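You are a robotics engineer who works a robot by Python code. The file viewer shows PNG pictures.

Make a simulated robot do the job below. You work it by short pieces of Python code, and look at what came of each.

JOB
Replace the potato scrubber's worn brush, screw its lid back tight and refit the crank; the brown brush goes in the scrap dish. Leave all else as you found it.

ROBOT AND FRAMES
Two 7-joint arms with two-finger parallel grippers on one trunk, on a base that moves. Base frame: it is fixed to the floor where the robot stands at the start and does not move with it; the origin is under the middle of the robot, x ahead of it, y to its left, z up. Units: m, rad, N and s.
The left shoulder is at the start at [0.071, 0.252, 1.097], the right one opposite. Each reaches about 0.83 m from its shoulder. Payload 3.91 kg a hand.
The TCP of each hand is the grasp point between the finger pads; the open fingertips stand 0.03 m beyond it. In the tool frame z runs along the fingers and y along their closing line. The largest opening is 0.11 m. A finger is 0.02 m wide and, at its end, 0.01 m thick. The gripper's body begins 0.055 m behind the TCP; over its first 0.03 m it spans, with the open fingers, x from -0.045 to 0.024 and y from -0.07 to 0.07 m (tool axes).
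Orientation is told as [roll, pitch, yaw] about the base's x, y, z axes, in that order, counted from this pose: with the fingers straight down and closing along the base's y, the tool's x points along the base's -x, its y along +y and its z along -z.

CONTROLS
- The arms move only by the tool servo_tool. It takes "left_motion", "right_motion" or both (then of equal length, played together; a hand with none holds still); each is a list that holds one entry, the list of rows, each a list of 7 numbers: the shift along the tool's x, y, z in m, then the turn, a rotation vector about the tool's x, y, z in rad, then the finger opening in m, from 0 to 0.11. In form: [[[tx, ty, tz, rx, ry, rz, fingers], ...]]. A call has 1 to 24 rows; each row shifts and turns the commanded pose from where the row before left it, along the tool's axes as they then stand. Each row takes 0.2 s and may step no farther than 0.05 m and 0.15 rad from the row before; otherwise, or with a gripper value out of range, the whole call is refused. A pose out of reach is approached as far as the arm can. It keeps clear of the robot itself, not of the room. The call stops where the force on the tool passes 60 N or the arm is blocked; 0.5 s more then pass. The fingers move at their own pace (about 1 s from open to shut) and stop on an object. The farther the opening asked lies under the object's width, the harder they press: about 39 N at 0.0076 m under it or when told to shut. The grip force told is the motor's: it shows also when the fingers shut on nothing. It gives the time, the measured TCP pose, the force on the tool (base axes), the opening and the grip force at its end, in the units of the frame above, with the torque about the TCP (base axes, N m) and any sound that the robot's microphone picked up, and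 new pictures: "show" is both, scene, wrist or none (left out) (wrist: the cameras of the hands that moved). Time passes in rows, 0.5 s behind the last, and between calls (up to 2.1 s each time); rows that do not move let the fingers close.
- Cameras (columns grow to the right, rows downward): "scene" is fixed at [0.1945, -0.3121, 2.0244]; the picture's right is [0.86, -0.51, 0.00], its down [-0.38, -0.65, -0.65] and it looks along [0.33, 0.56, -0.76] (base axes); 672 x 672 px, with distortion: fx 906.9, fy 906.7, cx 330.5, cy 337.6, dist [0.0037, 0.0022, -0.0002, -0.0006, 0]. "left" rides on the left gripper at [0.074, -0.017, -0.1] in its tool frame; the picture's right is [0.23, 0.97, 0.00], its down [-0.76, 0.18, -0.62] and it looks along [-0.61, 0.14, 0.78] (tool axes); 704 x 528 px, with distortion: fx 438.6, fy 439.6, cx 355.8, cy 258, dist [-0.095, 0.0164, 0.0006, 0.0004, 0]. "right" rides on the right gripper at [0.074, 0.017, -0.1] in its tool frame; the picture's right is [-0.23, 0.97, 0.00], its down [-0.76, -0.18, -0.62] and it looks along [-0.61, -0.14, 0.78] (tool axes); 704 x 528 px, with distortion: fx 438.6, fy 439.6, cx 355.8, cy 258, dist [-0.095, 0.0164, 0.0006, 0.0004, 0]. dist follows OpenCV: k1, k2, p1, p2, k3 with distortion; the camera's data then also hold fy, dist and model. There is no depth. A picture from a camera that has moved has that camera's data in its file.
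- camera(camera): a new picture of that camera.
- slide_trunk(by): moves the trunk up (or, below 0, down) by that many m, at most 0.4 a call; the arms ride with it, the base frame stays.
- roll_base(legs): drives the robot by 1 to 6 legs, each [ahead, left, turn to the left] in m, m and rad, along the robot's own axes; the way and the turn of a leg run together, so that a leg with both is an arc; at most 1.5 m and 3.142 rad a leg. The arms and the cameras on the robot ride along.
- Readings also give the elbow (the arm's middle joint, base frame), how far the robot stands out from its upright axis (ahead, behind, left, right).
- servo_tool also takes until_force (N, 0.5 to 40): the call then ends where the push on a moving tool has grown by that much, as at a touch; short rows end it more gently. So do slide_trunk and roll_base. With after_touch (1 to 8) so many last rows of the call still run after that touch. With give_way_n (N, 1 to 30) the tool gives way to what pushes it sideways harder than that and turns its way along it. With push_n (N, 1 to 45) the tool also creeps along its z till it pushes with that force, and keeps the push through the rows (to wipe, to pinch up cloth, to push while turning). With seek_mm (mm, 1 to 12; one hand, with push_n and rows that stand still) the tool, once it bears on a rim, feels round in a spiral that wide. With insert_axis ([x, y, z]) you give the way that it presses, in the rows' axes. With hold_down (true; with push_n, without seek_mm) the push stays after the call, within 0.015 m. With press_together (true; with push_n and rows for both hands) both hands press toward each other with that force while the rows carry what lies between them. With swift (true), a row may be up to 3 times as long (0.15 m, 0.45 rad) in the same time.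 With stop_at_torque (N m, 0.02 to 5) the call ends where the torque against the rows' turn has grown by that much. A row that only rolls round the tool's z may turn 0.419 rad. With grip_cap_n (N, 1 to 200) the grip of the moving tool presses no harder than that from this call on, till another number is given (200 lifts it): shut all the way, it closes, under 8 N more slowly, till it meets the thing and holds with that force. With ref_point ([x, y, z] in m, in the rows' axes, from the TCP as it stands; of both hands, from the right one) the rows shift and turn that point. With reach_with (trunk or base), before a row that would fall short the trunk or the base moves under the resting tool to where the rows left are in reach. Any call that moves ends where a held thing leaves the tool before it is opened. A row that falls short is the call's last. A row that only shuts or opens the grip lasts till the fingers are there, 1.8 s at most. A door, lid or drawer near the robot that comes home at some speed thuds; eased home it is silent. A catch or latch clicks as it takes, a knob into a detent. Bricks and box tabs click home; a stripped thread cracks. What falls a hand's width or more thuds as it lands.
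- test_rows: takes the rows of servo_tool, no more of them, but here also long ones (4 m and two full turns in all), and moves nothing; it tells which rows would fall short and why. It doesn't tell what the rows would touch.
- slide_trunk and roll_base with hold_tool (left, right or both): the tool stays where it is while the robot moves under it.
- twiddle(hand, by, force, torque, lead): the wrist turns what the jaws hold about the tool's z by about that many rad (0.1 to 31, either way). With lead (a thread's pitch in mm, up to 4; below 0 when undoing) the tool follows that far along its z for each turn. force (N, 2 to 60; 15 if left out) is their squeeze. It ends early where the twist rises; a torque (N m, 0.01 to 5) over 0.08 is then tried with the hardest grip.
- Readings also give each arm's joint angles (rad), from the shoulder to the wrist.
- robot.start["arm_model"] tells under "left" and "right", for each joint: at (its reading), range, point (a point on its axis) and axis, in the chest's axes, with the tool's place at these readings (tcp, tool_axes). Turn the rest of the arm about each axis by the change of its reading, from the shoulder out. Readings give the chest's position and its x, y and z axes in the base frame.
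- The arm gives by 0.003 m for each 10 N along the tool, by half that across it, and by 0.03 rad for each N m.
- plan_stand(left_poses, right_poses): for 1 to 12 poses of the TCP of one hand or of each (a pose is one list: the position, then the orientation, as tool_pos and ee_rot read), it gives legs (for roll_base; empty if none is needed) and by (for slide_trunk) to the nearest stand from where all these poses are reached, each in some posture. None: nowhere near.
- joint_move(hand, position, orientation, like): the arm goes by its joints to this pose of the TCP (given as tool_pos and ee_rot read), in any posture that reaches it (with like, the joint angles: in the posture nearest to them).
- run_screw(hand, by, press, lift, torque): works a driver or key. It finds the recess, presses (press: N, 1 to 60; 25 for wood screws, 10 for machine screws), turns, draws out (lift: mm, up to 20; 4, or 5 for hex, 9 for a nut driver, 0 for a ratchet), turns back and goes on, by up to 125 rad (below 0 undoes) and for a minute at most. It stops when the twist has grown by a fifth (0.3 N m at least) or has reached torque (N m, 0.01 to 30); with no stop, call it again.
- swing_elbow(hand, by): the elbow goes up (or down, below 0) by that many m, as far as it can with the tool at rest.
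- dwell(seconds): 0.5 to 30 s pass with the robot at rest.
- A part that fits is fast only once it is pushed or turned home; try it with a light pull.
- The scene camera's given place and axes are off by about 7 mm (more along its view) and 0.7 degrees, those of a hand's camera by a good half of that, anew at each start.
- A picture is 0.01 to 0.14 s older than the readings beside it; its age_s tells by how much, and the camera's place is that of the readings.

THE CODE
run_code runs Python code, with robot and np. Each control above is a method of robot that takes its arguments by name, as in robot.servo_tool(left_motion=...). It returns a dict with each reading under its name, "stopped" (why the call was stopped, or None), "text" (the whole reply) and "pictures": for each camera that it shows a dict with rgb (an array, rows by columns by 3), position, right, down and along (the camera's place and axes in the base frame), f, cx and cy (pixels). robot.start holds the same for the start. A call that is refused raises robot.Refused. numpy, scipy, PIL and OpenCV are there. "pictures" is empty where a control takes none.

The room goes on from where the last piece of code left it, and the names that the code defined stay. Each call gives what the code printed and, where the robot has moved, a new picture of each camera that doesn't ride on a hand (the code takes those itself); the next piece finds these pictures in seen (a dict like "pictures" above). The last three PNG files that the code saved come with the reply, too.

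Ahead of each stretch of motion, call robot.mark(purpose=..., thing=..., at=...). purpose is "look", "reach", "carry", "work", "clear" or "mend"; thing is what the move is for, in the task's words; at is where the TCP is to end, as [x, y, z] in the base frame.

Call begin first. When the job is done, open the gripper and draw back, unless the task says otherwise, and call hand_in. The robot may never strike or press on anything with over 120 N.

Request:
begin()

```text
The code runs in /workdir/runs/start0.
time: 0.0
left_tool_pos: [0.4136, 0.4662, 1.2253]
left_ee_rot: [-0.001, -0.001, 0.0]
left_contact_force: [-0.2, -1.3, -0.4]
left_torque: [0.0, 0.0, 0.0]
left_gripper_width: 0.1099
left_grasp_force: 0.1
left_joint angles: [0.38, 2.227, 0.494, 1.477, 2.222, -1.878, 0.225]
left_elbow: [0.1287, 0.509, 1.306]
right_tool_pos: [0.4614, 0.0344, 1.1475]
right_ee_rot: [0.001, 0.0, -0.001]
right_contact_force: [0.4, 0.4, -0.1]
right_torque: [-0.01, 0.01, 0.0]
right_gripper_width: 0.11
right_grasp_force: 0.0
right_joint angles: [2.382, 0.024, -1.185, 1.326, 1.778, -2.011, 1.407]
right_elbow: [0.3904, -0.2293, 1.2042]
trunk travel left (down, up): [-0.361, 0.153]
robot x, y, heading: [-0.0045, 0.0036, -0.002]
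stands out: [0.508, 0.303, 0.582, 0.317]
chest position: [0.0533, 0.0001, 1.106]
chest axes: [[0.8662, 0.0, -0.4997], [0.0, 1.0, 0.0], [0.4997, 0.0, 0.8662]]
at 0 s; pictures: scene
```

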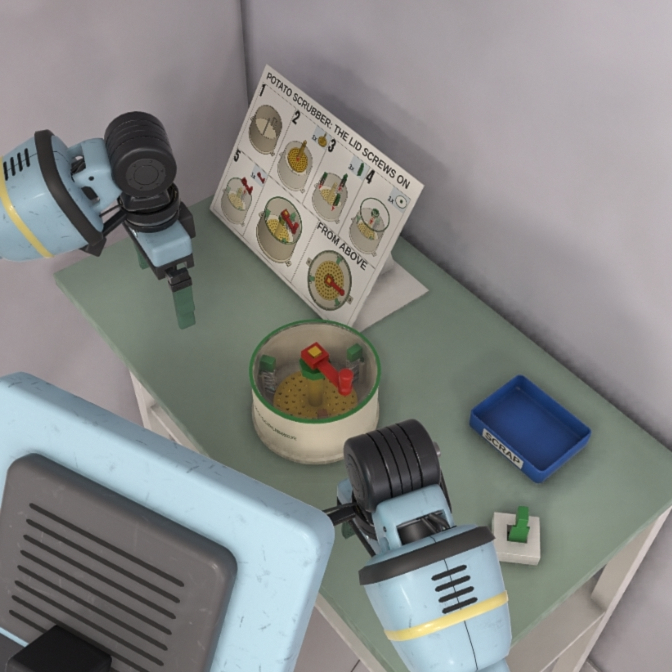

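```python
from PIL import Image
import cv2, json
print(robot.start.keys())
print(robot.start["arm_model"])
P={}
for c in ["scene","left","right"]:
    r=robot.camera(camera=c)
    p=r["pictures"][c]; P[c]=p
    print({k:v for k,v in p.items() if k!='rgb'})
def crop(p,box,s,name):
    im=Image.fromarray(p["rgb"]).crop(box); im=im.resize((int(im.width*s),int(im.height*s)),Image.LANCZOS); im.save(name)
crop(P["scene"],(200,55,440,335),4.5,"card.png")
Image.fromarray(P["left"]["rgb"]).save("l.png");Image.fromarray(P["right"]["rgb"]).save("r.png")
```

```text
dict_keys(['stopped', 'text', 'time', 'left_tool_pos', 'left_ee_rot', 'left_contact_force', 'left_torque', 'left_gripper_width', 'left_grasp_force', 'left_joint angles', 'left_elbow', 'right_tool_pos', 'right_ee_rot', 'right_contact_force', 'right_torque', 'right_gripper_width', 'right_grasp_force', 'right_joint angles', 'right_elbow', 'trunk travel left (down, up)', 'robot x, y, heading', 'stands out', 'chest position', 'chest axes', 'pictures', 'arm_model'])
{'left': {'at': [0.37978, 2.22652, 0.49463, 1.4762, 2.22163, -1.8778, 0.22567], 'range': [[-1.15192, 2.96706], [-0.40143, 2.56563], [-2.56563, 2.56563], [0.03491, 2.51327], [-2.86234, 2.86234], [-2.00713, 2.00713], [-3.00197, 3.00197]], 'point': [[0.02, 0.182, 0.0], [0.02, 0.252, 0.0], [-0.0026, 0.3311, 0.0565], [-0.0349, 0.5071, 0.2087], [0.0207, 0.5106, 0.2951], [0.1572, 0.4661, 0.4468], [0.1847, 0.4661, 0.3992]], 'axis': [[0.0, -1.0, 0.0], [0.9287, 0.0, 0.3707], [0.2261, -0.7926, -0.5663], [0.6994, 0.5367, -0.472], [-0.6536, 0.2132, -0.7262], [-0.1938, -0.9747, -0.1118], [-0.4998, 0.0, 0.8661]], 'slides': [False, False, False, False, False, False, False], 'tcp': [0.2522, 0.4661, 0.2822], 'tool_axes': [[-0.8661, 0.0, -0.4998], [0.0, 1.0, 0.0], [0.4998, 0.0, -0.8661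]]}, 'right': {'at': [2.38203, 0.02374, -1.18438, 1.32715, 1.77867, -2.0101, 1.40656], 'range': [[-1.15192, 2.96706], [-0.40143, 2.56563], [-2.56563, 2.56563], [0.03491, 2.51327], [-2.86234, 2.86234], [-2.00713, 2.00713], [-3.00197, 3.00197]], 'point': [[0.02, -0.182, 0.0], [0.02, -0.252, 0.0], [0.0887, -0.2544, 0.0724], [0.2414, -0.2321, 0.2495], [0.255, -0.1518, 0.3121], [0.2374, 0.0348, 0.4045], [0.2649, 0.0348, 0.3568]], 'axis': [[0.0, -1.0, 0.0], [0.7251, 0.0, -0.6886], [0.6885, -0.0238, 0.7249], [-0.6778, -0.3767, 0.6314], [-0.0843, 0.8929, 0.4422], [0.8545, -0.1635, 0.493], [0.4998, -0.0001, -0.8662]], 'slides': [False, False, False, False, False, False, False], 'tcp': [0.3323, 0.0348, 0.2399], 'tool_axes': [[-0.8662, 0.0, -0.4998], [0.0001, 1.0, -0.0001], [0.4998, -0.0001, -0.8662]]}}
{'position': array([ 0.1945, -0.3121,  2.0244]), 'right': array([ 0.8616, -0.5076,  0.    ]), 'down': array([-0.3844, -0.6524, -0.6531]), 'along': array([ 0.3316,  0.5627, -0.7572]), 'f': 906.9, 'cx': 330.5, 'cy': 337.6, 'fy': 906.7, 'dist': array([ 0.0037,  0.0022, -0.0002, -0.0006,  0.    ]), 'model': 'radial', 'age_s': 0.048}
{'position': array([0.3413, 0.4485, 1.3262]), 'right': array([-2.274e-01,  9.738e-01, -2.000e-04]), 'down': array([0.761 , 0.1778, 0.6239]), 'along': array([ 0.6076,  0.1417, -0.7815]), 'f': 438.6, 'cx': 355.8, 'cy': 258.0, 'fy': 439.6, 'dist': array([-0.095 ,  0.0164,  0.0006,  0.0004,  0.    ]), 'model': 'radial', 'age_s': 0.027}
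{'position': array([0.3889, 0.0529, 1.2485]), 'right': array([ 2.269e-01,  9.739e-01, -4.000e-04]), 'down': array([ 0.7621, -0.1773,  0.6227]), 'along': array([ 0.6065, -0.1415, -0.7824]), 'f': 438.6, 'cx': 355.8, 'cy': 258.0, 'fy': 439.6, 'dist': array([-0.095 ,  0.0164,  0.0006,  0.0004,  0.    ]), 'model': 'radial', 'age_s': 0.049}
at 0 s; pictures: card.png, l.png, r.png
```

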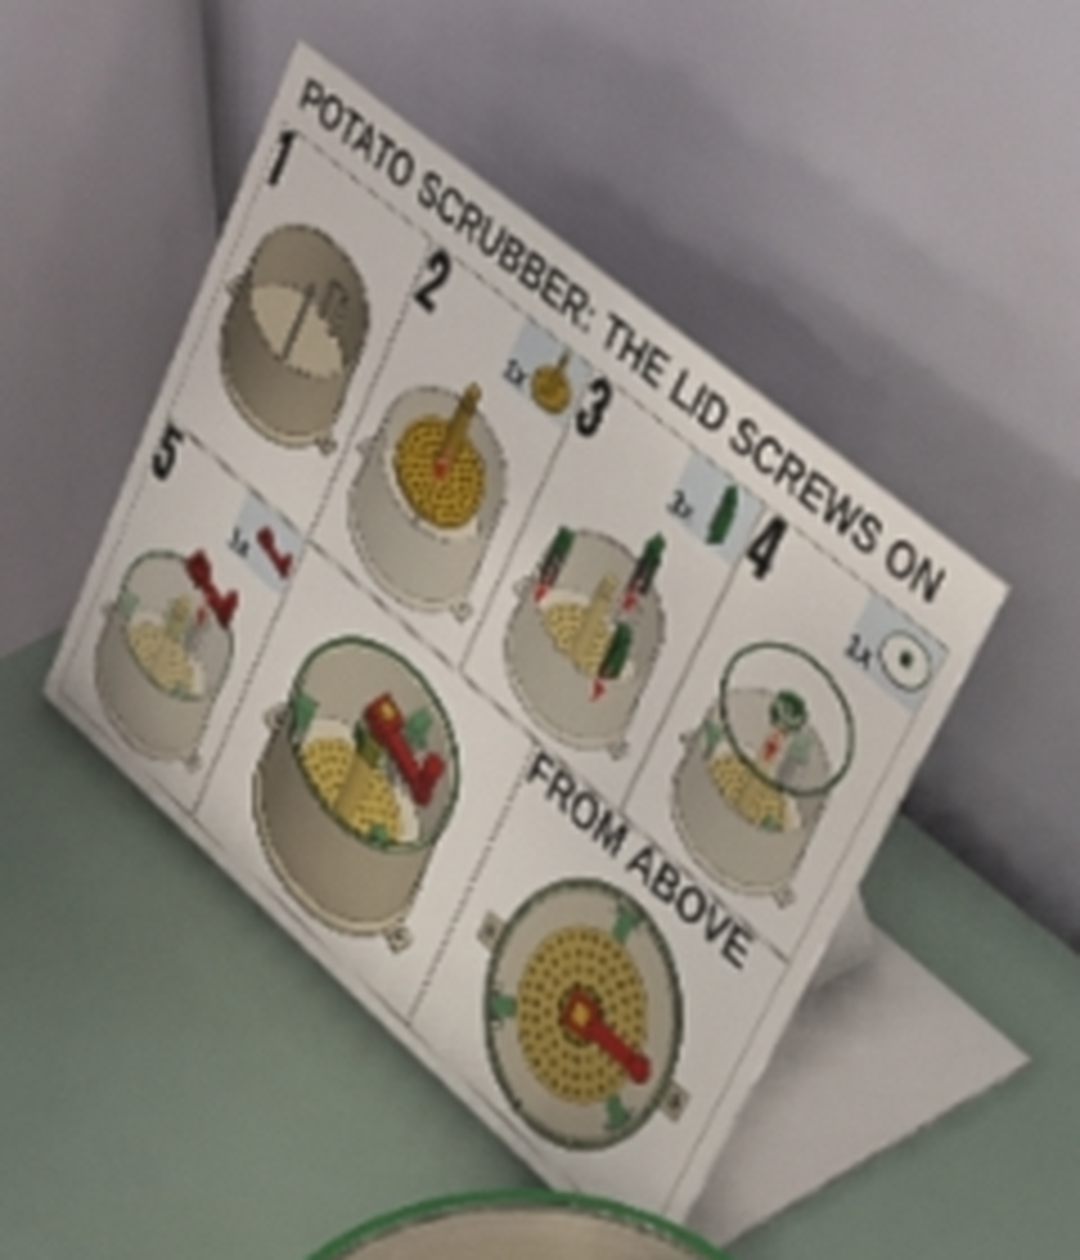

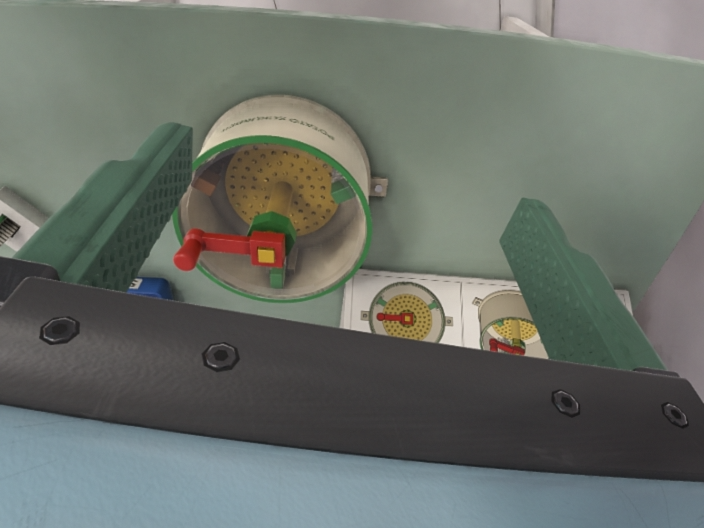

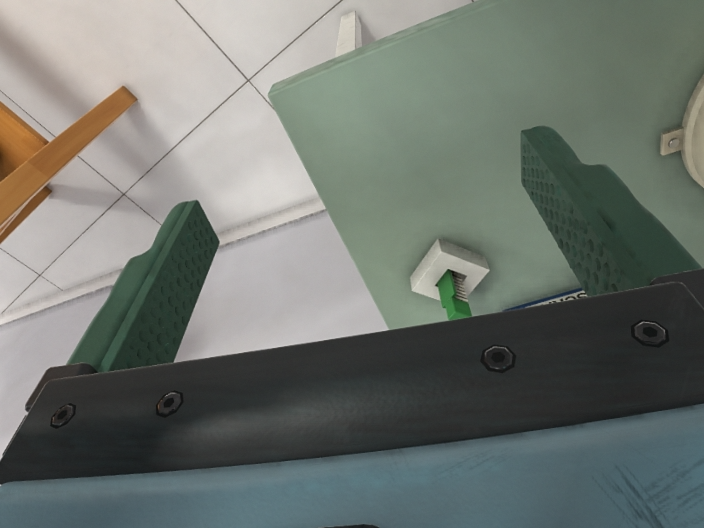

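```python
crop(P["scene"],(235,305,400,475),6,"a.png")
crop(P["left"],(160,80,400,320),4.5,"b.png")
crop(P["right"],(390,220,510,340),8,"c.png")
```

```text
at 0 s; pictures: a.png, b.png, c.png
```

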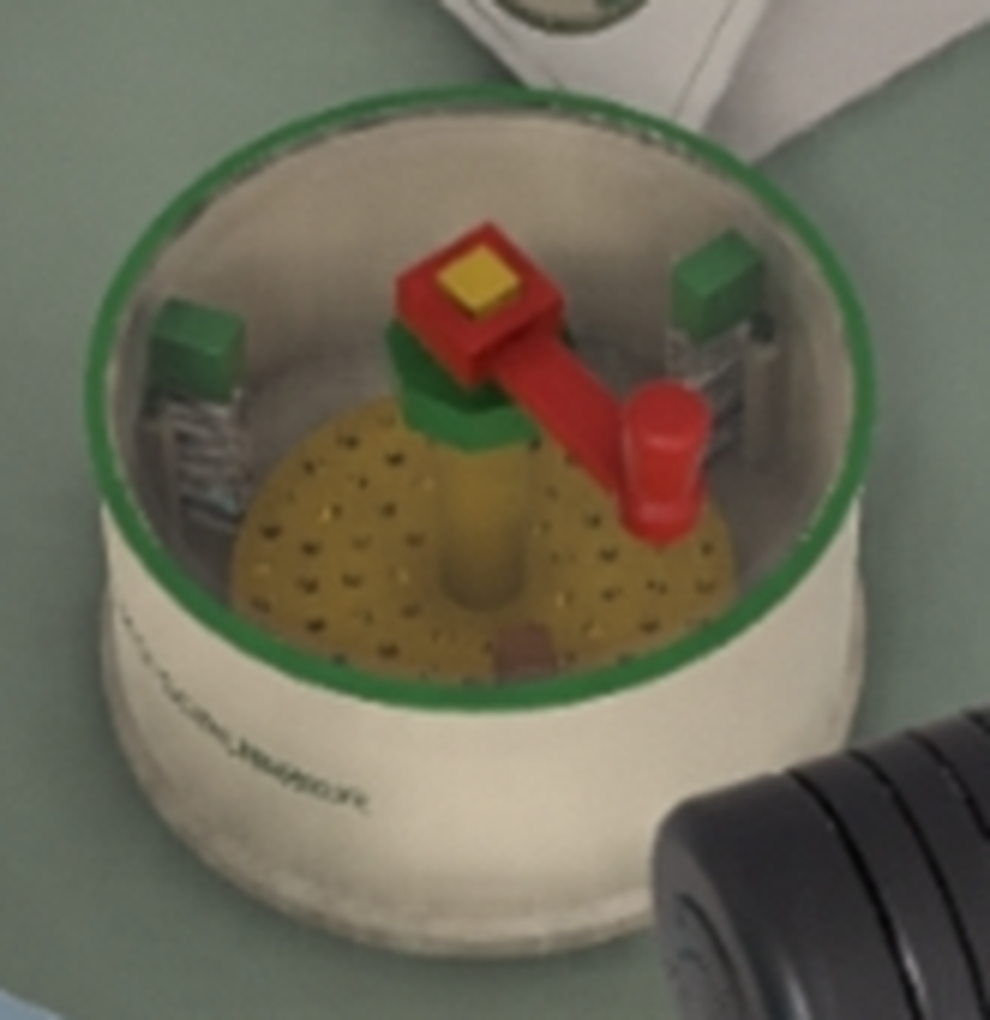

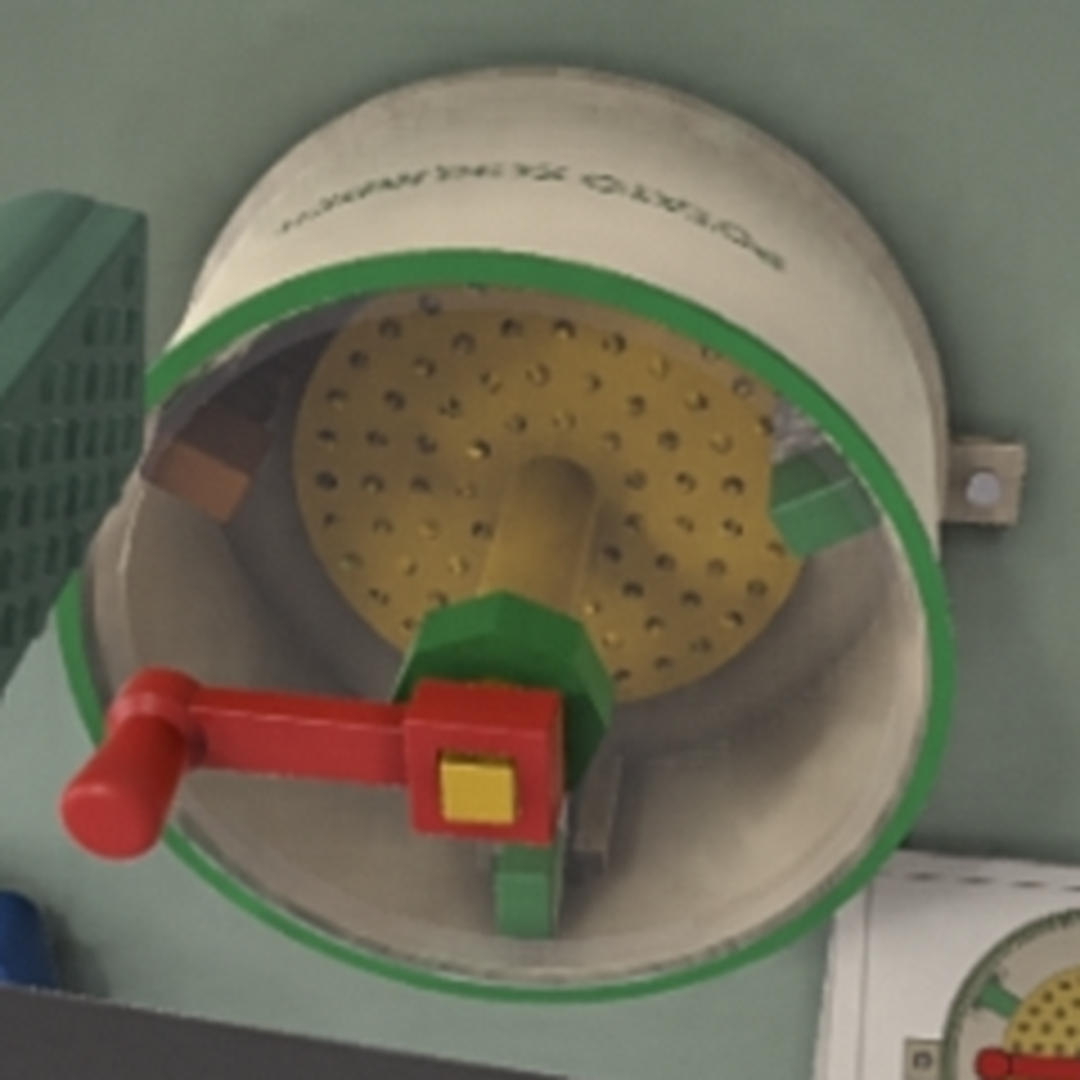

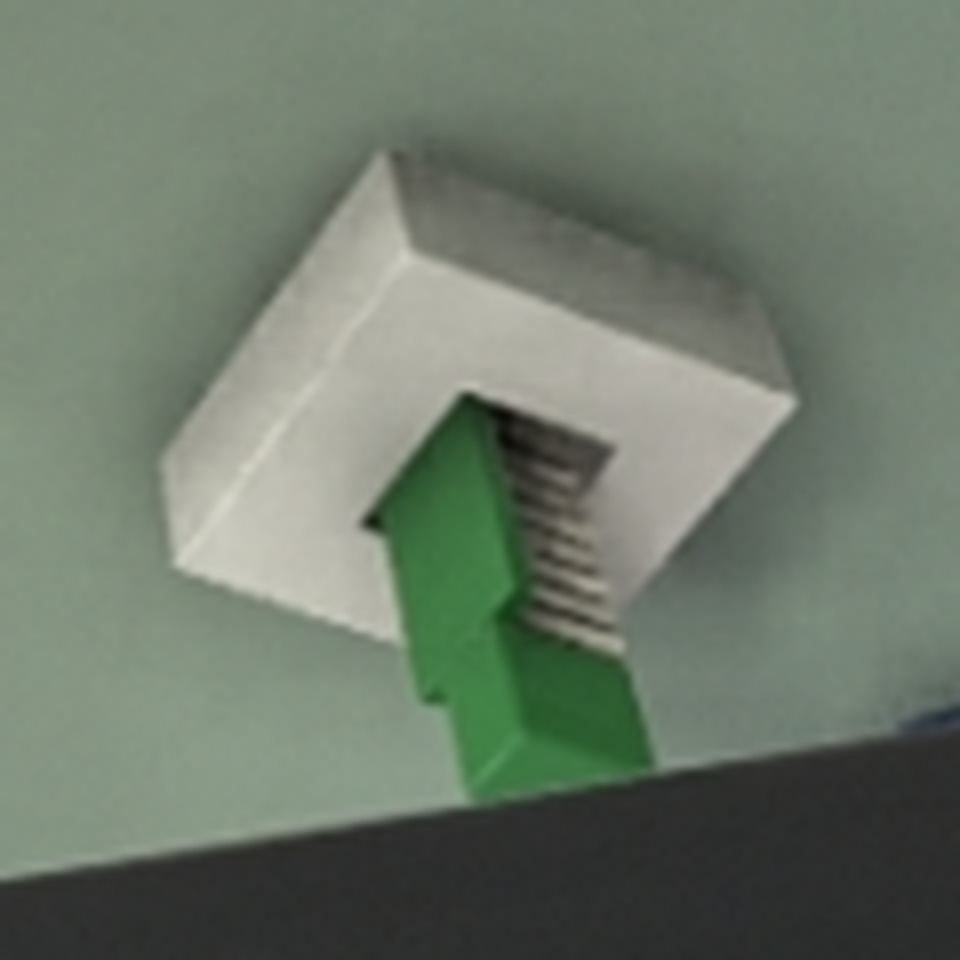

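```python
from scipy.spatial.transform import Rotation as Rot
from scipy.optimize import least_squares
np.set_printoptions(precision=4,suppress=True,linewidth=150)
def Kof(p): return np.array([[p['f'],0,p['cx']],[0,p.get('fy',p['f']),p['cy']],[0,0,1.]])
def Rof(p):
    R=np.array([p['right'],p['down'],p['along']]).T
    u,s,vt=np.linalg.svd(R); return u@vt
def ray(p,uv):
    n=cv2.undistortPointsIter(np.array([[uv]],float),Kof(p),np.array(p['dist'],float),None,None,(3,100,1e-10))[0,0]
    d=Rof(p)@np.array([n[0],n[1],1.]); return np.array(p['position'],float),d/np.linalg.norm(d)
def proj(p,X):
    X=np.atleast_2d(np.array(X,float)); Xc=(X-np.array(p['position']))@Rof(p)
    uv,_=cv2.projectPoints(Xc,np.zeros(3),np.zeros(3),Kof(p),np.array(p['dist'],float)); return uv[:,0]
def onz(p,uv,z):
    o,d=ray(p,uv); return o+d*(z-o[2])/d[2]
def tri(*obs):
    A=np.zeros((3,3));b=np.zeros(3);L=[]
    for p,uv in obs:
        o,d=ray(p,uv);M=np.eye(3)-np.outer(d,d);A+=M;b+=M@o;L.append((o,M))
    X=np.linalg.solve(A,b); return X,[round(float(np.linalg.norm(M@(X-o))),4) for o,M in L]
def C(box,s): return lambda x,y:(box[0]+(x+.5)/s-.5,box[1]+(y+.5)/s-.5)
a=C((235,305),6);b=C((160,80),4.5);c=C((390,220),8)
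S,L,R_=P['scene'],P['left'],P['right']
print('shaft',tri((S,a(480,277)),(L,b(477,793))))
print('handle top',tri((S,a(667,415)),(L,b(110,818))))
print('brown top',tri((S,a(525,650)),(L,b(197,482))))
print('green far top',tri((S,a(718,260)),(L,b(524,915))))
print('green left top',tri((S,a(200,322)),(L,b(830,525))))
print('hub corners')
for s_,l_ in [((490,222),(553,842)),((563,298),(413,832)),((472,355),(410,720)),((397,281),(555,729))]:
    print(tri((S,a(*s_)),(L,b(*l_))))
crop(S,(460,360,600,580),5,"a.png")
crop(L,(0,170,190,320),5,"b.png")
crop(R_,(490,60,704,330),4,"c.png")
```

```text
shaft (array([0.6012, 0.4254, 1.0161]), [0.0022, 0.0022])
handle top (array([0.6118, 0.3561, 1.0309]), [0.0023, 0.0023])
brown top (array([0.5721, 0.3551, 0.9675]), [0.0022, 0.0022])
green far top (array([0.6771, 0.4366, 0.9664]), [0.0014, 0.0014])
green left top (array([0.5542, 0.4868, 0.9644]), [0.0019, 0.0019])
hub corners
(array([0.6136, 0.442 , 1.0124]), [0.0022, 0.0022])
(array([0.6174, 0.4129, 1.012 ]), [0.0017, 0.0017])
(array([0.59  , 0.4098, 1.0104]), [0.0019, 0.0019])
(array([0.5855, 0.4386, 1.0109]), [0.0021, 0.0021])
at 0 s; pictures: a.png, b.png, c.png
```

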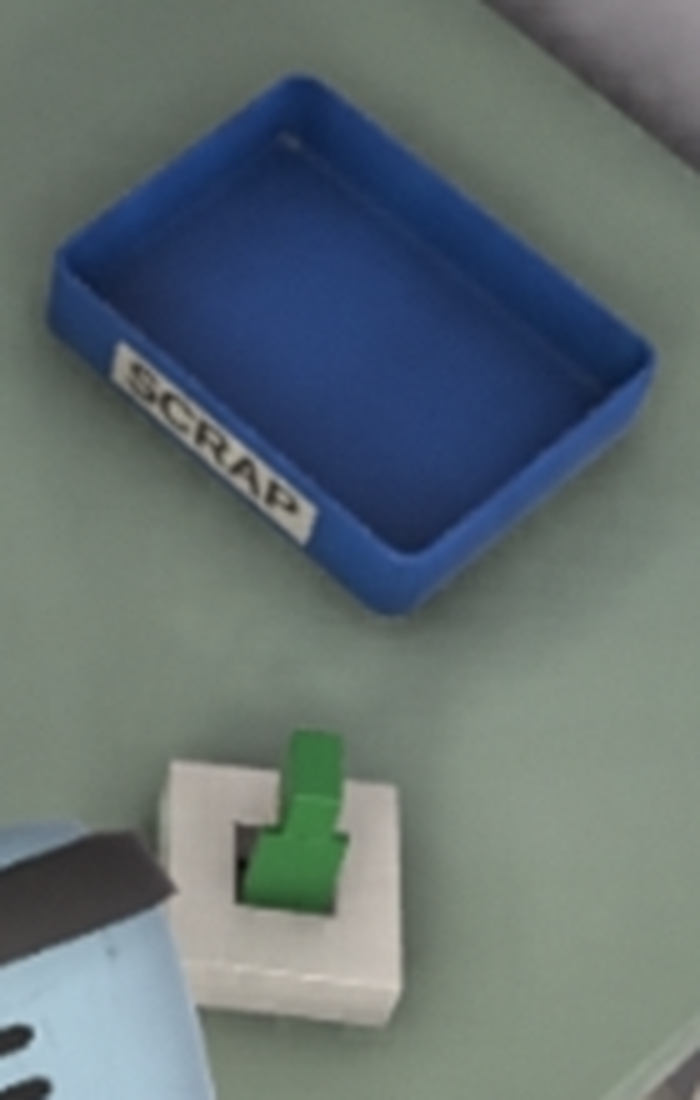

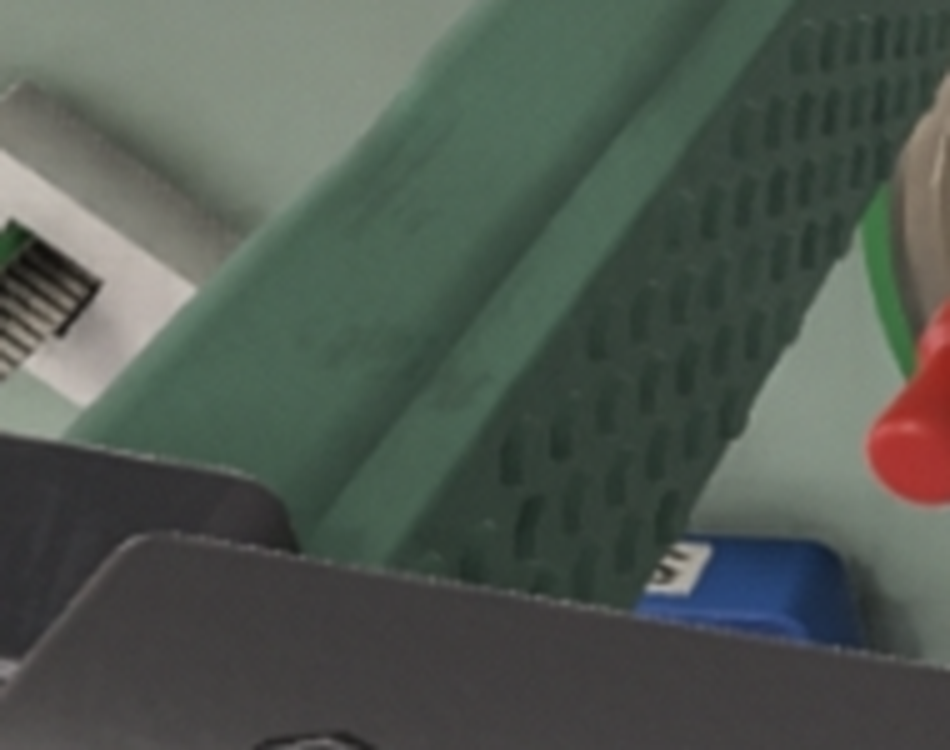

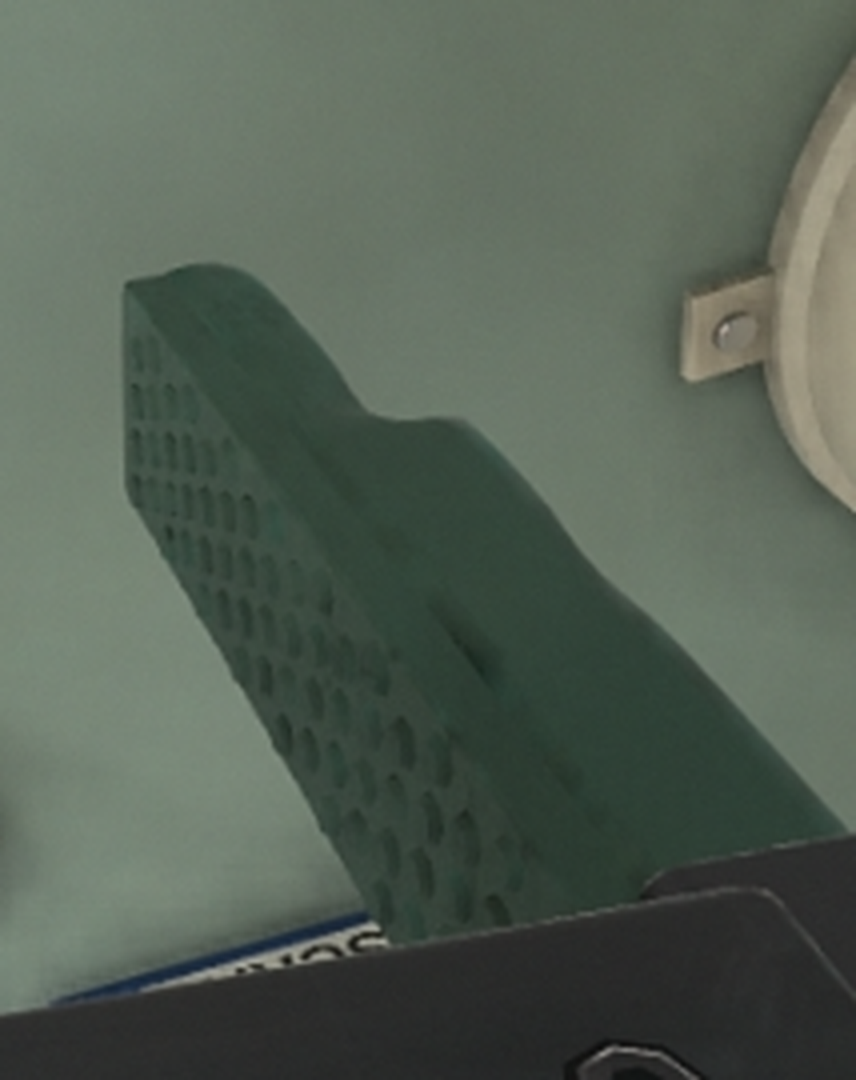

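```python
a2=C((460,360),5); b2=C((0,170),5); c2=C((490,60),4)
print('block top corners')
print(tri((S,a2(172,762)),(R_,c(797,402))))
print(tri((S,a2(401,985)),(R_,c(177,567))))
print('block bottom',tri((S,a2(386,1025)),(R_,c(160,466))))
print('hole',tri((S,a2(236,824)),(R_,c(616,449)),(L,b2(102,284))))
print('hole',tri((S,a2(236,903)),(R_,c(467,390)),(L,b2(12,220))))
print('hole',tri((S,a2(335,915)),(R_,c(360,523))))
print('tab top',tri((S,a2(294,797)),(R_,c(527,733))))
print('tab top',tri((S,a2(340,799)),(R_,c(470,798))))
X,_=tri((S,a2(294,797)),(R_,c(527,733)))
for uv in [(294,797),(340,799),(343,733),(295,731)]: print(onz(S,a2(*uv),X[2]))
for z in [0.85,0.86,0.87,0.88]:
    print(z,onz(L,b(984,489),z+.005),onz(R_,c2(736,330),z+.005))
# rim fit
def greenmask(p):
    h=cv2.cvtColor(p['rgb'],cv2.COLOR_RGB2HSV); return (h[...,0]>50)&(h[...,0]<75)&(h[...,1]>110)
rs=[a(*u) for u in [(95,400),(130,270),(250,150),(480,95),(700,150),(830,270),(868,400),(825,540),(700,645),(480,698),(260,640),(135,530)]]
rl=[b(*u) for u in [(160,378),(300,292),(470,266),(650,305),(820,415),(915,550),(938,680),(895,830),(760,945),(560,995),(380,965),(220,870),(90,710),(68,620)]]
def res(q):
    return [np.linalg.norm(onz(p,u,q[2])[:2]-q[:2])-q[3] for p,us in [(S,rs),(L,rl)] for u in us]
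f=least_squares(res,[.6,.42,.97,.1]);print(f.x,f.fun)
for nm,u in dict(t1=(54,273),t2=(211,197),t3=(671,452),t4=(671,507),t5=(520,628),t6=(380,671),cardL=(210,208),cardR=(352,330),cardback=(428,290)).items(): print(nm,onz(S,u,.86))
for u in [(55,258),(300,70),(655,355),(400,562)]: print('dish',onz(S,a2(*u),.89))
```

```text
block top corners
(array([0.7259, 0.1302, 0.8823]), [0.0049, 0.0049])
(array([0.7349, 0.0416, 0.8858]), [0.0054, 0.0054])
block bottom (array([0.7335, 0.041 , 0.8655]), [0.0051, 0.0051])
hole (array([0.7241, 0.1026, 0.8912]), [0.0049, 0.006, 0.0018])
hole (array([0.7086, 0.0833, 0.8915]), [0.0049, 0.0059, 0.0016])
hole (array([0.7339, 0.0681, 0.8839]), [0.0053, 0.0053])
tab top (array([0.7205, 0.0826, 0.9404]), [0.0046, 0.0046])
tab top (array([0.7297, 0.0748, 0.9418]), [0.0052, 0.0052])
[0.7234 0.0871 0.9404]
[0.7337 0.0803 0.9404]
[0.7471 0.0959 0.9404]
[0.7363 0.103  0.9404]
0.85 [0.5954 0.536  0.855 ] [0.6223 0.3223 0.855 ]
0.86 [0.59   0.5341 0.865 ] [0.6163 0.3155 0.865 ]
0.87 [0.5846 0.5322 0.875 ] [0.6104 0.3087 0.875 ]
0.88 [0.5792 0.5304 0.885 ] [0.6045 0.3018 0.885 ]
[0.6007 0.4256 0.976  0.0949] [-0.0009  0.0008  0.0035  0.0029  0.0021  0.0017  0.0018  0.0018 -0.0002 -0.0017 -0.0034 -0.0022  0.0015  0.002   0.0021  0.0012  0.     -0.0005
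 -0.0017 -0.0017 -0.003  -0.002  -0.002  -0.0031  0.0003  0.0008]
t1 [0.3526 0.9392 0.86  ]
t2 [0.6874 0.9849 0.86  ]
t3 [1.0357 0.0898 0.86  ]
t4 [0.9669 0.0193 0.86  ]
t5 [ 0.6626 -0.0137  0.86  ]
t6 [0.4716 0.0325 0.86  ]
cardL [0.6717 0.9565 0.86  ]
cardR [0.7447 0.5493 0.86  ]
cardback [0.9102 0.5615 0.86  ]
dish [0.8014 0.2918 0.89  ]
dish [0.9129 0.3121 0.89  ]
dish [0.9367 0.1698 0.89  ]
dish [0.8231 0.1514 0.89  ]
at 0 s; pictures: none, as the robot has not moved
```

```python
D=np.deg2rad
R0=np.diag([-1.,1,-1])
def Rt(rpy): return Rot.from_euler('xyz',rpy).as_matrix()@R0
def rpy_of(R): return Rot.from_matrix(R@R0.T).as_euler('xyz')
lp=[[0.601,0.425,1.02,0,0,D(-82.5)],[0.601,0.425,1.10,0,0,D(-82.5)],[0.55,0.68,1.14,0,0,D(-82.5)]]
rp=[[0.601,0.425,1.01,0,0,0],[0.601,0.425,1.10,0,0,0],[0.575,0.17,0.9,0,0,0],[0.572,0.355,0.98,0,0,D(67.5)],[0.572,0.355,1.1,0,0,D(67.5)],[0.73,0.09,0.95,0,0,D(52)],[0.73,0.09,1.05,0,0,D(52)],[0.84,0.22,0.94,0,D(-45),D(25)]]
print(robot.plan_stand(left_poses=lp,right_poses=rp))
for x in [.8,.87,.95,1.0]:
    print(x,robot.plan_stand(left_poses=lp,right_poses=rp+[[x,0.22,0.96,0,0,0]]))
print(onz(R_,(271,88),.86),onz(R_,(470,0),.86),onz(R_,(388,328),.86),onz(L,(180,7),.86),onz(L,(700,62),.86))
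print('leg foot',onz(R_,(350,12),0),onz(L,(510,17),0))
```

```text
{'stopped': None, 'text': 'legs: [[0.225, 0.3, 0.0]]\nby: 0.0', 'legs': [[0.225, 0.3, 0.0]], 'by': 0.0, 'pictures': {}}
0.8 {'stopped': None, 'text': 'legs: [[0.225, 0.3, 0.0]]\nby: 0.0', 'legs': [[0.225, 0.3, 0.0]], 'by': 0.0, 'pictures': {}}
0.87 {'stopped': None, 'text': 'legs: [[0.3, 0.225, 0.0], [0.0, 0.0, 0.262]]\nby: 0.1', 'legs': [[0.3, 0.225, 0.0], [0.0, 0.0, 0.262]], 'by': 0.1, 'pictures': {}}
0.95 {'stopped': None, 'text': 'legs: [[0.3, 0.225, 0.0], [0.0, 0.0, 0.262]]\nby: 0.1', 'legs': [[0.3, 0.225, 0.0], [0.0, 0.0, 0.262]], 'by': 0.1, 'pictures': {}}
1.0 {'stopped': None, 'text': 'legs: None\nby: None', 'legs': None, 'by': None, 'pictures': {}}
[ 0.4877 -0.0467  0.86  ] [0.4563 0.13   0.86  ] [ 0.8125 -0.0029  0.86  ] [0.4409 0.2973 0.86  ] [0.3616 0.8282 0.86  ]
leg foot [ 0.5674 -0.0046  0.    ] [0.4452 0.9107 0.    ]
at 0 s; pictures: scene
```

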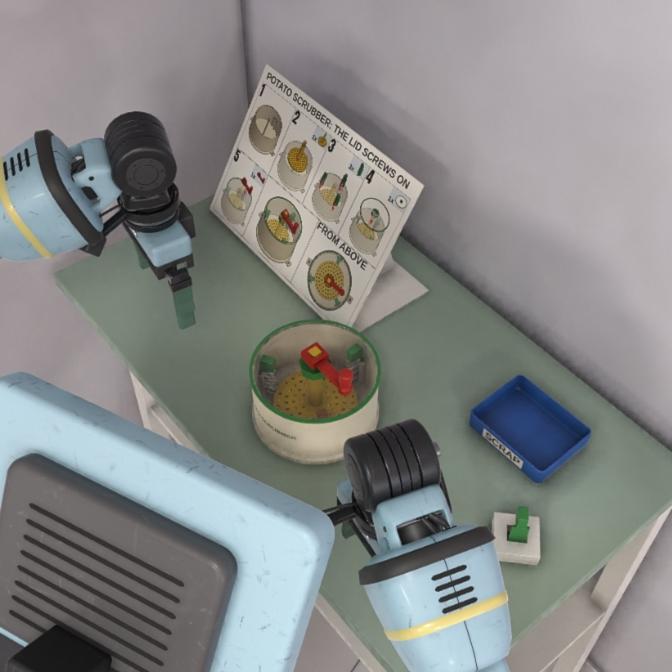

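```python
AM=robot.start['arm_model']
def rv(ax,a):
    ax=np.array(ax,float);ax/=np.linalg.norm(ax);K=np.array([[0,-ax[2],ax[1]],[ax[2],0,-ax[0]],[-ax[1],ax[0],0]]);return np.eye(3)+np.sin(a)*K+(1-np.cos(a))*K@K
def fk(h,q,ch):
    m=AM[h];R=np.eye(3);t=np.zeros(3);pts=[]
    for i in range(7):
        p=np.array(m['point'][i]);pts.append(R@p+t);Ri=rv(m['axis'][i],q[i]-m['at'][i]);t=R@(p-Ri@p)+t;R=R@Ri
    cp,cR=ch
    return cp+cR@(R@np.array(m['tcp'])+t),cR@R@np.array(m['tool_axes']).T,[cp+cR@p for p in pts]
ch0=(np.array(robot.start['chest position']),np.array(robot.start['chest axes']).T)
print(fk('right',robot.start['right_joint angles'],ch0)[:2])
def chest(x,y,th):
    Rz=rv([0,0,1],th);return (np.array([x,y,0])+Rz@(ch0[0]-[-.0045,.0036,0]),Rz@ch0[1])
def ik(h,pos,R,ch,q0):
    rg=np.array(AM[h]['range']);q0=np.clip(q0,rg[:,0]+.06,rg[:,1]-.06)
    def r(q):
        p,Rr,_=fk(h,q,ch);return np.r_[(p-pos)*10,Rot.from_matrix(Rr@R.T).as_rotvec()*2,(q-q0)*.01]
    f=least_squares(r,q0,bounds=(rg[:,0]+.03,rg[:,1]-.03),max_nfev=60);return f.x,np.linalg.norm(f.fun[:3])/10,np.linalg.norm(f.fun[3:6])/2
for st in [(.14,.32,0),(.2,.3,0)]:
    ch=chest(*st);print(st)
    for h,ps in [('left',lp),('right',rp)]:
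        q=np.array(robot.start[h+'_joint angles'])
        for p in ps:
            q,e,e2=ik(h,np.array(p[:3]),Rt(p[3:]),ch,q);print(h,np.round(p,2),q.round(2),round(e,4),round(e2,3),fk(h,q,ch)[2][3].round(2))
```

```text
(array([0.4615, 0.0345, 1.1476]), array([[-1.0001,  0.0022,  0.0001],
       [ 0.0022,  1.    , -0.0013],
       [-0.0001, -0.0013, -1.0001]]))
(0.14, 0.32, 0)
left [ 0.6   0.42  1.02  0.    0.   -1.44] [-0.76  2.54  1.57  1.93  1.85 -1.59 -0.11] 0.0102 0.048 [0.49 0.73 1.18]
left [ 0.6   0.42  1.1   0.    0.   -1.44] [-0.58  2.54  1.57  1.84  2.01 -1.64 -0.17] 0.0162 0.076 [0.47 0.73 1.23]
left [ 0.55  0.68  1.14  0.    0.   -1.44] [-0.35  1.98  1.46  1.89  2.02 -1.98 -0.63] 0.0 0.0 [0.34 0.86 1.2 ]
right [0.6  0.42 1.01 0.   0.   0.  ] [ 2.19 -0.11 -1.37  1.35  1.63 -1.78  1.47] 0.0 0.0 [0.54 0.13 1.13]
right [0.6  0.42 1.1  0.   0.   0.  ] [ 2.35 -0.15 -1.27  1.2   1.72 -1.9   1.42] 0.0 0.0 [0.53 0.14 1.19]
right [0.57 0.17 0.9  0.   0.   0.  ] [ 1.96  0.69 -1.43  2.08  1.51 -1.66  1.38] 0.0 0.0 [ 0.49 -0.13  1.06]
right [0.57 0.36 0.98 0.   0.   1.18] [ 2.11  0.12 -1.37  1.71  1.62 -1.77  0.42] 0.0 0.0 [0.55 0.05 1.11]
right [0.57 0.36 1.1  0.   0.   1.18] [ 2.31  0.07 -1.22  1.55  1.79 -1.93  0.38] 0.0 0.0 [0.54 0.07 1.18]
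right [0.73 0.09 0.95 0.   0.   0.91] [ 2.06  0.64 -1.39  1.46  1.53 -1.73 -0.09] 0.0 0.0 [ 0.5  -0.11  1.09]
right [0.73 0.09 1.05 0.   0.   0.91] [ 2.22  0.59 -1.33  1.36  1.61 -1.9  -0.11] 0.0 0.0 [ 0.5  -0.1   1.14]
right [ 0.84  0.22  0.94  0.   -0.79  0.44] [ 1.82  0.48 -1.21  1.48  0.91 -1.08  0.56] 0.0 0.0 [ 0.51 -0.06  1.02]
(0.2, 0.3, 0)
left [ 0.6   0.42  1.02  0.    0.   -1.44] [-0.39  2.54  1.21  2.12  2.05 -1.35 -0.08] 0.0 0.0 [0.51 0.71 1.26]
left [ 0.6   0.42  1.1   0.    0.   -1.44] [-0.3   2.54  1.32  1.99  2.2  -1.52 -0.15] 0.0 0.0 [0.49 0.71 1.29]
left [ 0.55  0.68  1.14  0.    0.   -1.44] [ 0.05  1.85  1.12  2.05  2.12 -1.98 -0.63] 0.0 0.0 [0.34 0.86 1.19]
right [0.6  0.42 1.01 0.   0.   0.  ] [ 2.2  -0.15 -1.36  1.49  1.66 -1.77  1.66] 0.0 0.0 [0.6  0.12 1.14]
right [0.6  0.42 1.1  0.   0.   0.  ] [ 2.35 -0.19 -1.24  1.35  1.77 -1.89  1.61] 0.0 0.0 [0.58 0.13 1.19]
right [0.57 0.17 0.9  0.   0.   0.  ] [ 1.95  0.66 -1.44  2.27  1.51 -1.68  1.6 ] 0.0 0.0 [ 0.55 -0.14  1.06]
right [0.57 0.36 0.98 0.   0.   1.18] [ 2.1   0.05 -1.36  1.84  1.64 -1.78  0.61] 0.0 0.0 [0.61 0.06 1.11]
right [0.57 0.36 1.1  0.   0.   1.18] [ 2.3   0.01 -1.18  1.68  1.84 -1.93  0.59] 0.0 0.0 [0.6  0.07 1.18]
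right [0.73 0.09 0.95 0.   0.   0.91] [ 2.02  0.71 -1.34  1.74  1.54 -1.76  0.11] 0.0 0.0 [ 0.55 -0.15  1.08]
right [0.73 0.09 1.05 0.   0.   0.91] [ 2.19  0.66 -1.26  1.65  1.68 -1.93  0.11] 0.0 0.0 [ 0.55 -0.14  1.13]
right [ 0.84  0.22  0.94  0.   -0.79  0.44] [ 1.77  0.52 -1.2   1.74  0.81 -1.2   0.73] 0.0 0.0 [ 0.57 -0.1   1.01]
at 0 s; pictures: none, as the robot has not moved
```

```python
for st in [(.17,.26,0),(.17,.24,0)]:
    ch=chest(*st);print(st)
    for h,ps in [('left',lp),('right',rp)]:
        q=np.array(robot.start[h+'_joint angles'])
        for p in ps:
            q,e,e2=ik(h,np.array(p[:3]),Rt(p[3:]),ch,q);print(h,np.round(p,2),q.round(2),round(e,4),round(e2,3),fk(h,q,ch)[2][3].round(2))
crop(S,(100,360,400,672),3,"a.png")
```

```text
(0.17, 0.26, 0)
left [ 0.6   0.42  1.02  0.    0.   -1.44] [-0.2   2.54  0.92  2.05  2.15 -1.22 -0.32] 0.0 0.0 [0.45 0.68 1.3 ]
left [ 0.6   0.42  1.1   0.    0.   -1.44] [-0.1   2.53  1.01  1.93  2.29 -1.41 -0.4 ] 0.0 0.0 [0.43 0.68 1.32]
left [ 0.55  0.68  1.14  0.    0.   -1.44] [ 0.13  1.87  0.95  1.9   2.04 -1.96 -0.82] 0.0 0.0 [0.31 0.82 1.2 ]
right [0.6  0.42 1.01 0.   0.   0.  ] [ 2.22 -0.28 -1.38  1.21  1.63 -1.76  1.51] 0.0 0.0 [0.55 0.13 1.14]
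right [0.6  0.42 1.1  0.   0.   0.  ] [ 2.38 -0.33 -1.27  1.05  1.71 -1.88  1.45] 0.0 0.0 [0.54 0.14 1.19]
right [0.57 0.17 0.9  0.   0.   0.  ] [ 1.98  0.52 -1.46  2.11  1.51 -1.66  1.58] 0.0 0.0 [ 0.55 -0.14  1.06]
right [0.57 0.36 0.98 0.   0.   1.18] [ 2.12 -0.05 -1.38  1.62  1.61 -1.76  0.5 ] 0.0 0.0 [0.58 0.05 1.11]
right [0.57 0.36 1.1  0.   0.   1.18] [ 2.32 -0.1  -1.22  1.46  1.77 -1.92  0.46] 0.0 0.0 [0.56 0.07 1.18]
right [0.73 0.09 0.95 0.   0.   0.91] [ 2.05  0.57 -1.37  1.58  1.53 -1.75  0.09] 0.0 0.0 [ 0.54 -0.15  1.09]
right [0.73 0.09 1.05 0.   0.   0.91] [ 2.21  0.52 -1.3   1.48  1.64 -1.9   0.08] 0.0 0.0 [ 0.55 -0.14  1.14]
right [ 0.84  0.22  0.94  0.   -0.79  0.44] [ 1.82  0.38 -1.25  1.55  0.81 -1.16  0.72] 0.0 0.0 [ 0.56 -0.09  1.02]
(0.17, 0.24, 0)
left [ 0.6   0.42  1.02  0.    0.   -1.44] [-0.18  2.49  0.89  2.07  2.14 -1.23 -0.36] 0.0 0.0 [0.44 0.67 1.3 ]
left [ 0.6   0.42  1.1   0.    0.   -1.44] [-0.08  2.49  0.97  1.95  2.28 -1.42 -0.44] 0.0 0.0 [0.42 0.67 1.32]
left [ 0.55  0.68  1.14  0.    0.   -1.44] [ 0.19  1.85  0.88  1.87  2.01 -1.98 -0.89] 0.0 0.0 [0.3 0.8 1.2]
right [0.6  0.42 1.01 0.   0.   0.  ] [ 2.23 -0.35 -1.38  1.11  1.63 -1.75  1.48] 0.0 0.0 [0.54 0.13 1.14]
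right [0.6  0.42 1.1  0.   0.   0.  ] [ 2.59 -0.37 -1.56  0.95  2.05 -1.69  1.35] 0.0009 0.004 [0.51 0.13 1.24]
right [0.57 0.17 0.9  0.   0.   0.  ] [ 2.34  0.43 -1.85  2.07  1.69 -1.32  1.59] 0.0 0.0 [ 0.55 -0.13  1.16]
right [0.57 0.36 0.98 0.   0.   1.18] [ 2.35 -0.1  -1.6   1.55  1.82 -1.52  0.46] 0.0 0.0 [0.56 0.05 1.18]
right [0.57 0.36 1.1  0.   0.   1.18] [ 2.52 -0.12 -1.44  1.39  1.97 -1.72  0.38] 0.0 0.0 [0.54 0.05 1.23]
right [0.73 0.09 0.95 0.   0.   0.91] [ 2.26  0.52 -1.68  1.56  1.72 -1.55  0.11] 0.0 0.0 [ 0.54 -0.16  1.14]
right [0.73 0.09 1.05 0.   0.   0.91] [ 2.41  0.49 -1.61  1.46  1.83 -1.71  0.08] 0.0 0.0 [ 0.54 -0.15  1.19]
right [ 0.84  0.22  0.94  0.   -0.79  0.44] [ 2.01  0.36 -1.51  1.52  0.91 -1.03  0.87] 0.0 0.0 [ 0.57 -0.11  1.07]
at 0 s; pictures: a.png
```

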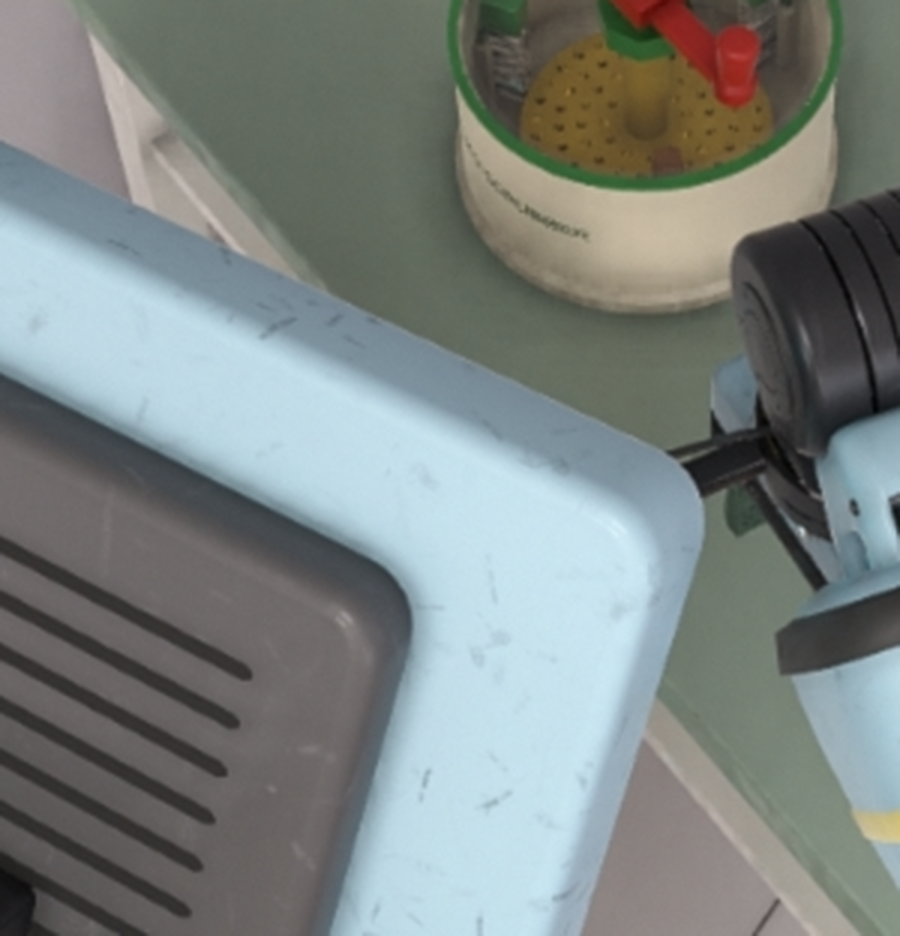

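```python
robot.mark(purpose="reach",thing="potato scrubber",at=[0.59,0.73,1.225])
r=robot.roll_base(legs=[[0.175,0.262,0.0]])
print(r['text']); ST=r
def snap(*cams):
    global ST
    out={}
    for c_ in cams:
        r=robot.camera(camera=c_);out[c_]=r['pictures'][c_]
    return out
P1=snap('scene','left','right')
print({k:v for k,v in P1['scene'].items() if k!='rgb'})
Image.fromarray(P1["left"]["rgb"]).save("l.png");Image.fromarray(P1["right"]["rgb"]).save("r.png")
```

```text
time: 3.1
left_tool_pos: [0.5858, 0.7354, 1.2271]
left_ee_rot: [0.001, 0.0, 0.009]
left_contact_force: [0.2, 0.1, -0.8]
left_torque: [-0.01, -0.04, -0.01]
left_gripper_width: 0.1099
left_grasp_force: 0.0
left_joint angles: [0.38, 2.227, 0.494, 1.477, 2.222, -1.878, 0.225]
left_elbow: [0.3013, 0.7753, 1.3026]
right_tool_pos: [0.6381, 0.304, 1.1485]
right_ee_rot: [0.001, -0.001, 0.009]
right_contact_force: [-1.0, 0.4, 0.3]
right_torque: [-0.01, 0.0, 0.02]
right_gripper_width: 0.11
right_grasp_force: 0.0
right_joint angles: [2.382, 0.024, -1.185, 1.326, 1.778, -2.011, 1.407]
right_elbow: [0.5678, 0.0362, 1.2059]
trunk travel left (down, up): [-0.361, 0.153]
robot x, y, heading: [0.1755, 0.2671, 0.005]
stands out: [0.508, 0.304, 0.582, 0.317]
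chest position: [0.2303, 0.2675, 1.1059]
chest axes: [[0.8663, 0.0078, -0.4994], [-0.0088, 1.0, 0.0003], [0.4994, 0.0041, 0.8663]]
{'position': array([ 0.1945, -0.3121,  2.0244]), 'right': array([ 0.8616, -0.5076,  0.    ]), 'down': array([-0.3844, -0.6524, -0.6531]), 'along': array([ 0.3316,  0.5627, -0.7572]), 'f': 906.9, 'cx': 330.5, 'cy': 337.6, 'fy': 906.7, 'dist': array([ 0.0037,  0.0022, -0.0002, -0.0006,  0.    ]), 'model': 'radial', 'age_s': 0.027}
at 3 s; pictures: scene, l.png, r.png
```

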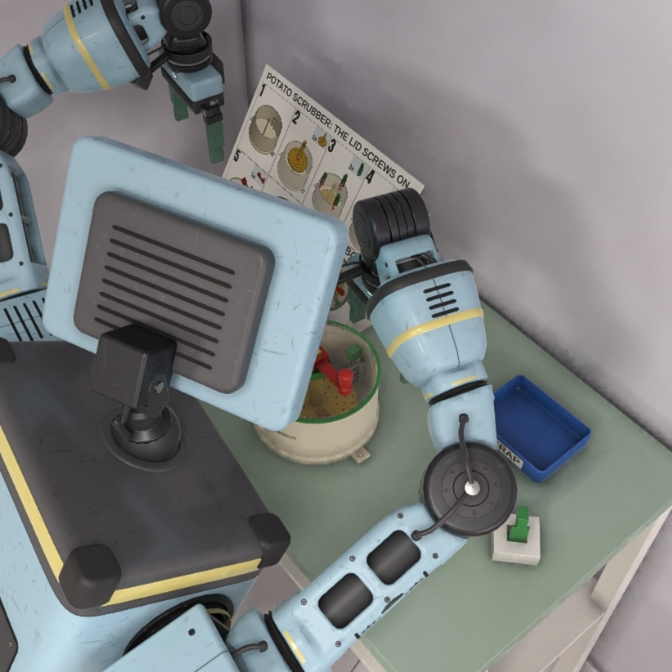

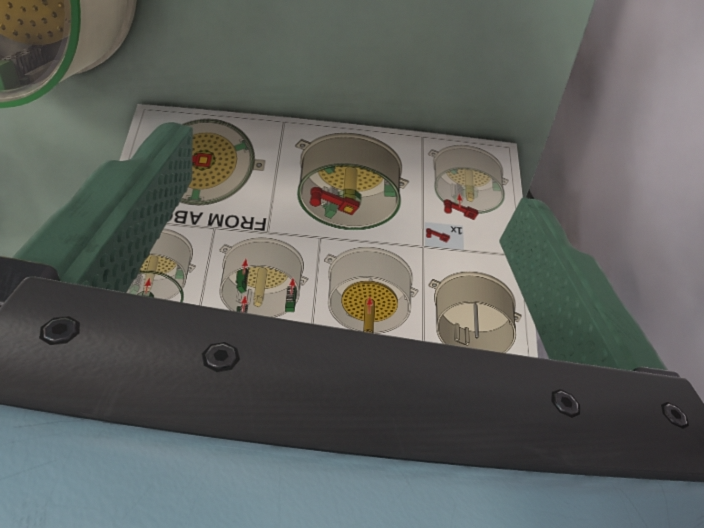

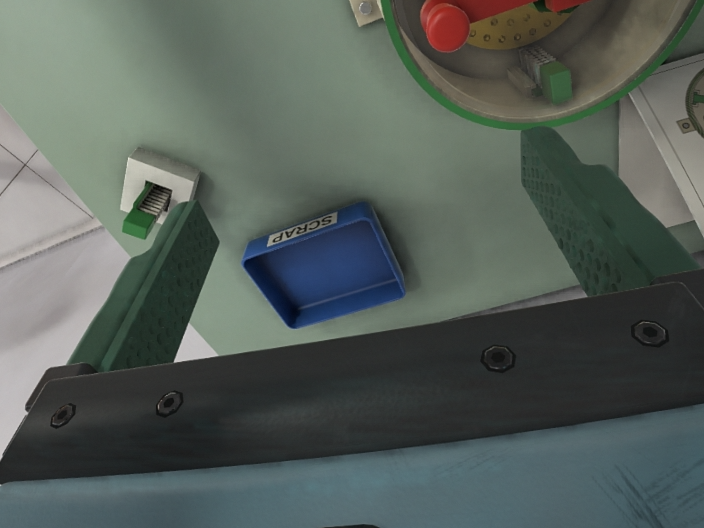

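```python
def avg(cam,n=6):
    ps=[robot.camera(camera=cam)['pictures'][cam] for _ in range(n)]
    p=dict(ps[0]);p['rgb']=np.mean([q['rgb'] for q in ps],0).round().astype(np.uint8)
    print(cam,'frame diff',np.abs(ps[0]['rgb'].astype(int)-ps[1]['rgb']).mean());return p
L1=avg('left');R1=avg('right')
im=Image.fromarray(L1['rgb']).crop((200,110,540,360));im.resize((340*4,250*4),Image.LANCZOS).rotate(180).save('a.png')
crop(R1,(340,0,620,140),5,'b.png');crop(R1,(105,135,225,255),8,'c.png')
```

```text
left frame diff 10.219069243572084
right frame diff 2.8289078641528924
at 3 s; pictures: a.png, b.png, c.png
```

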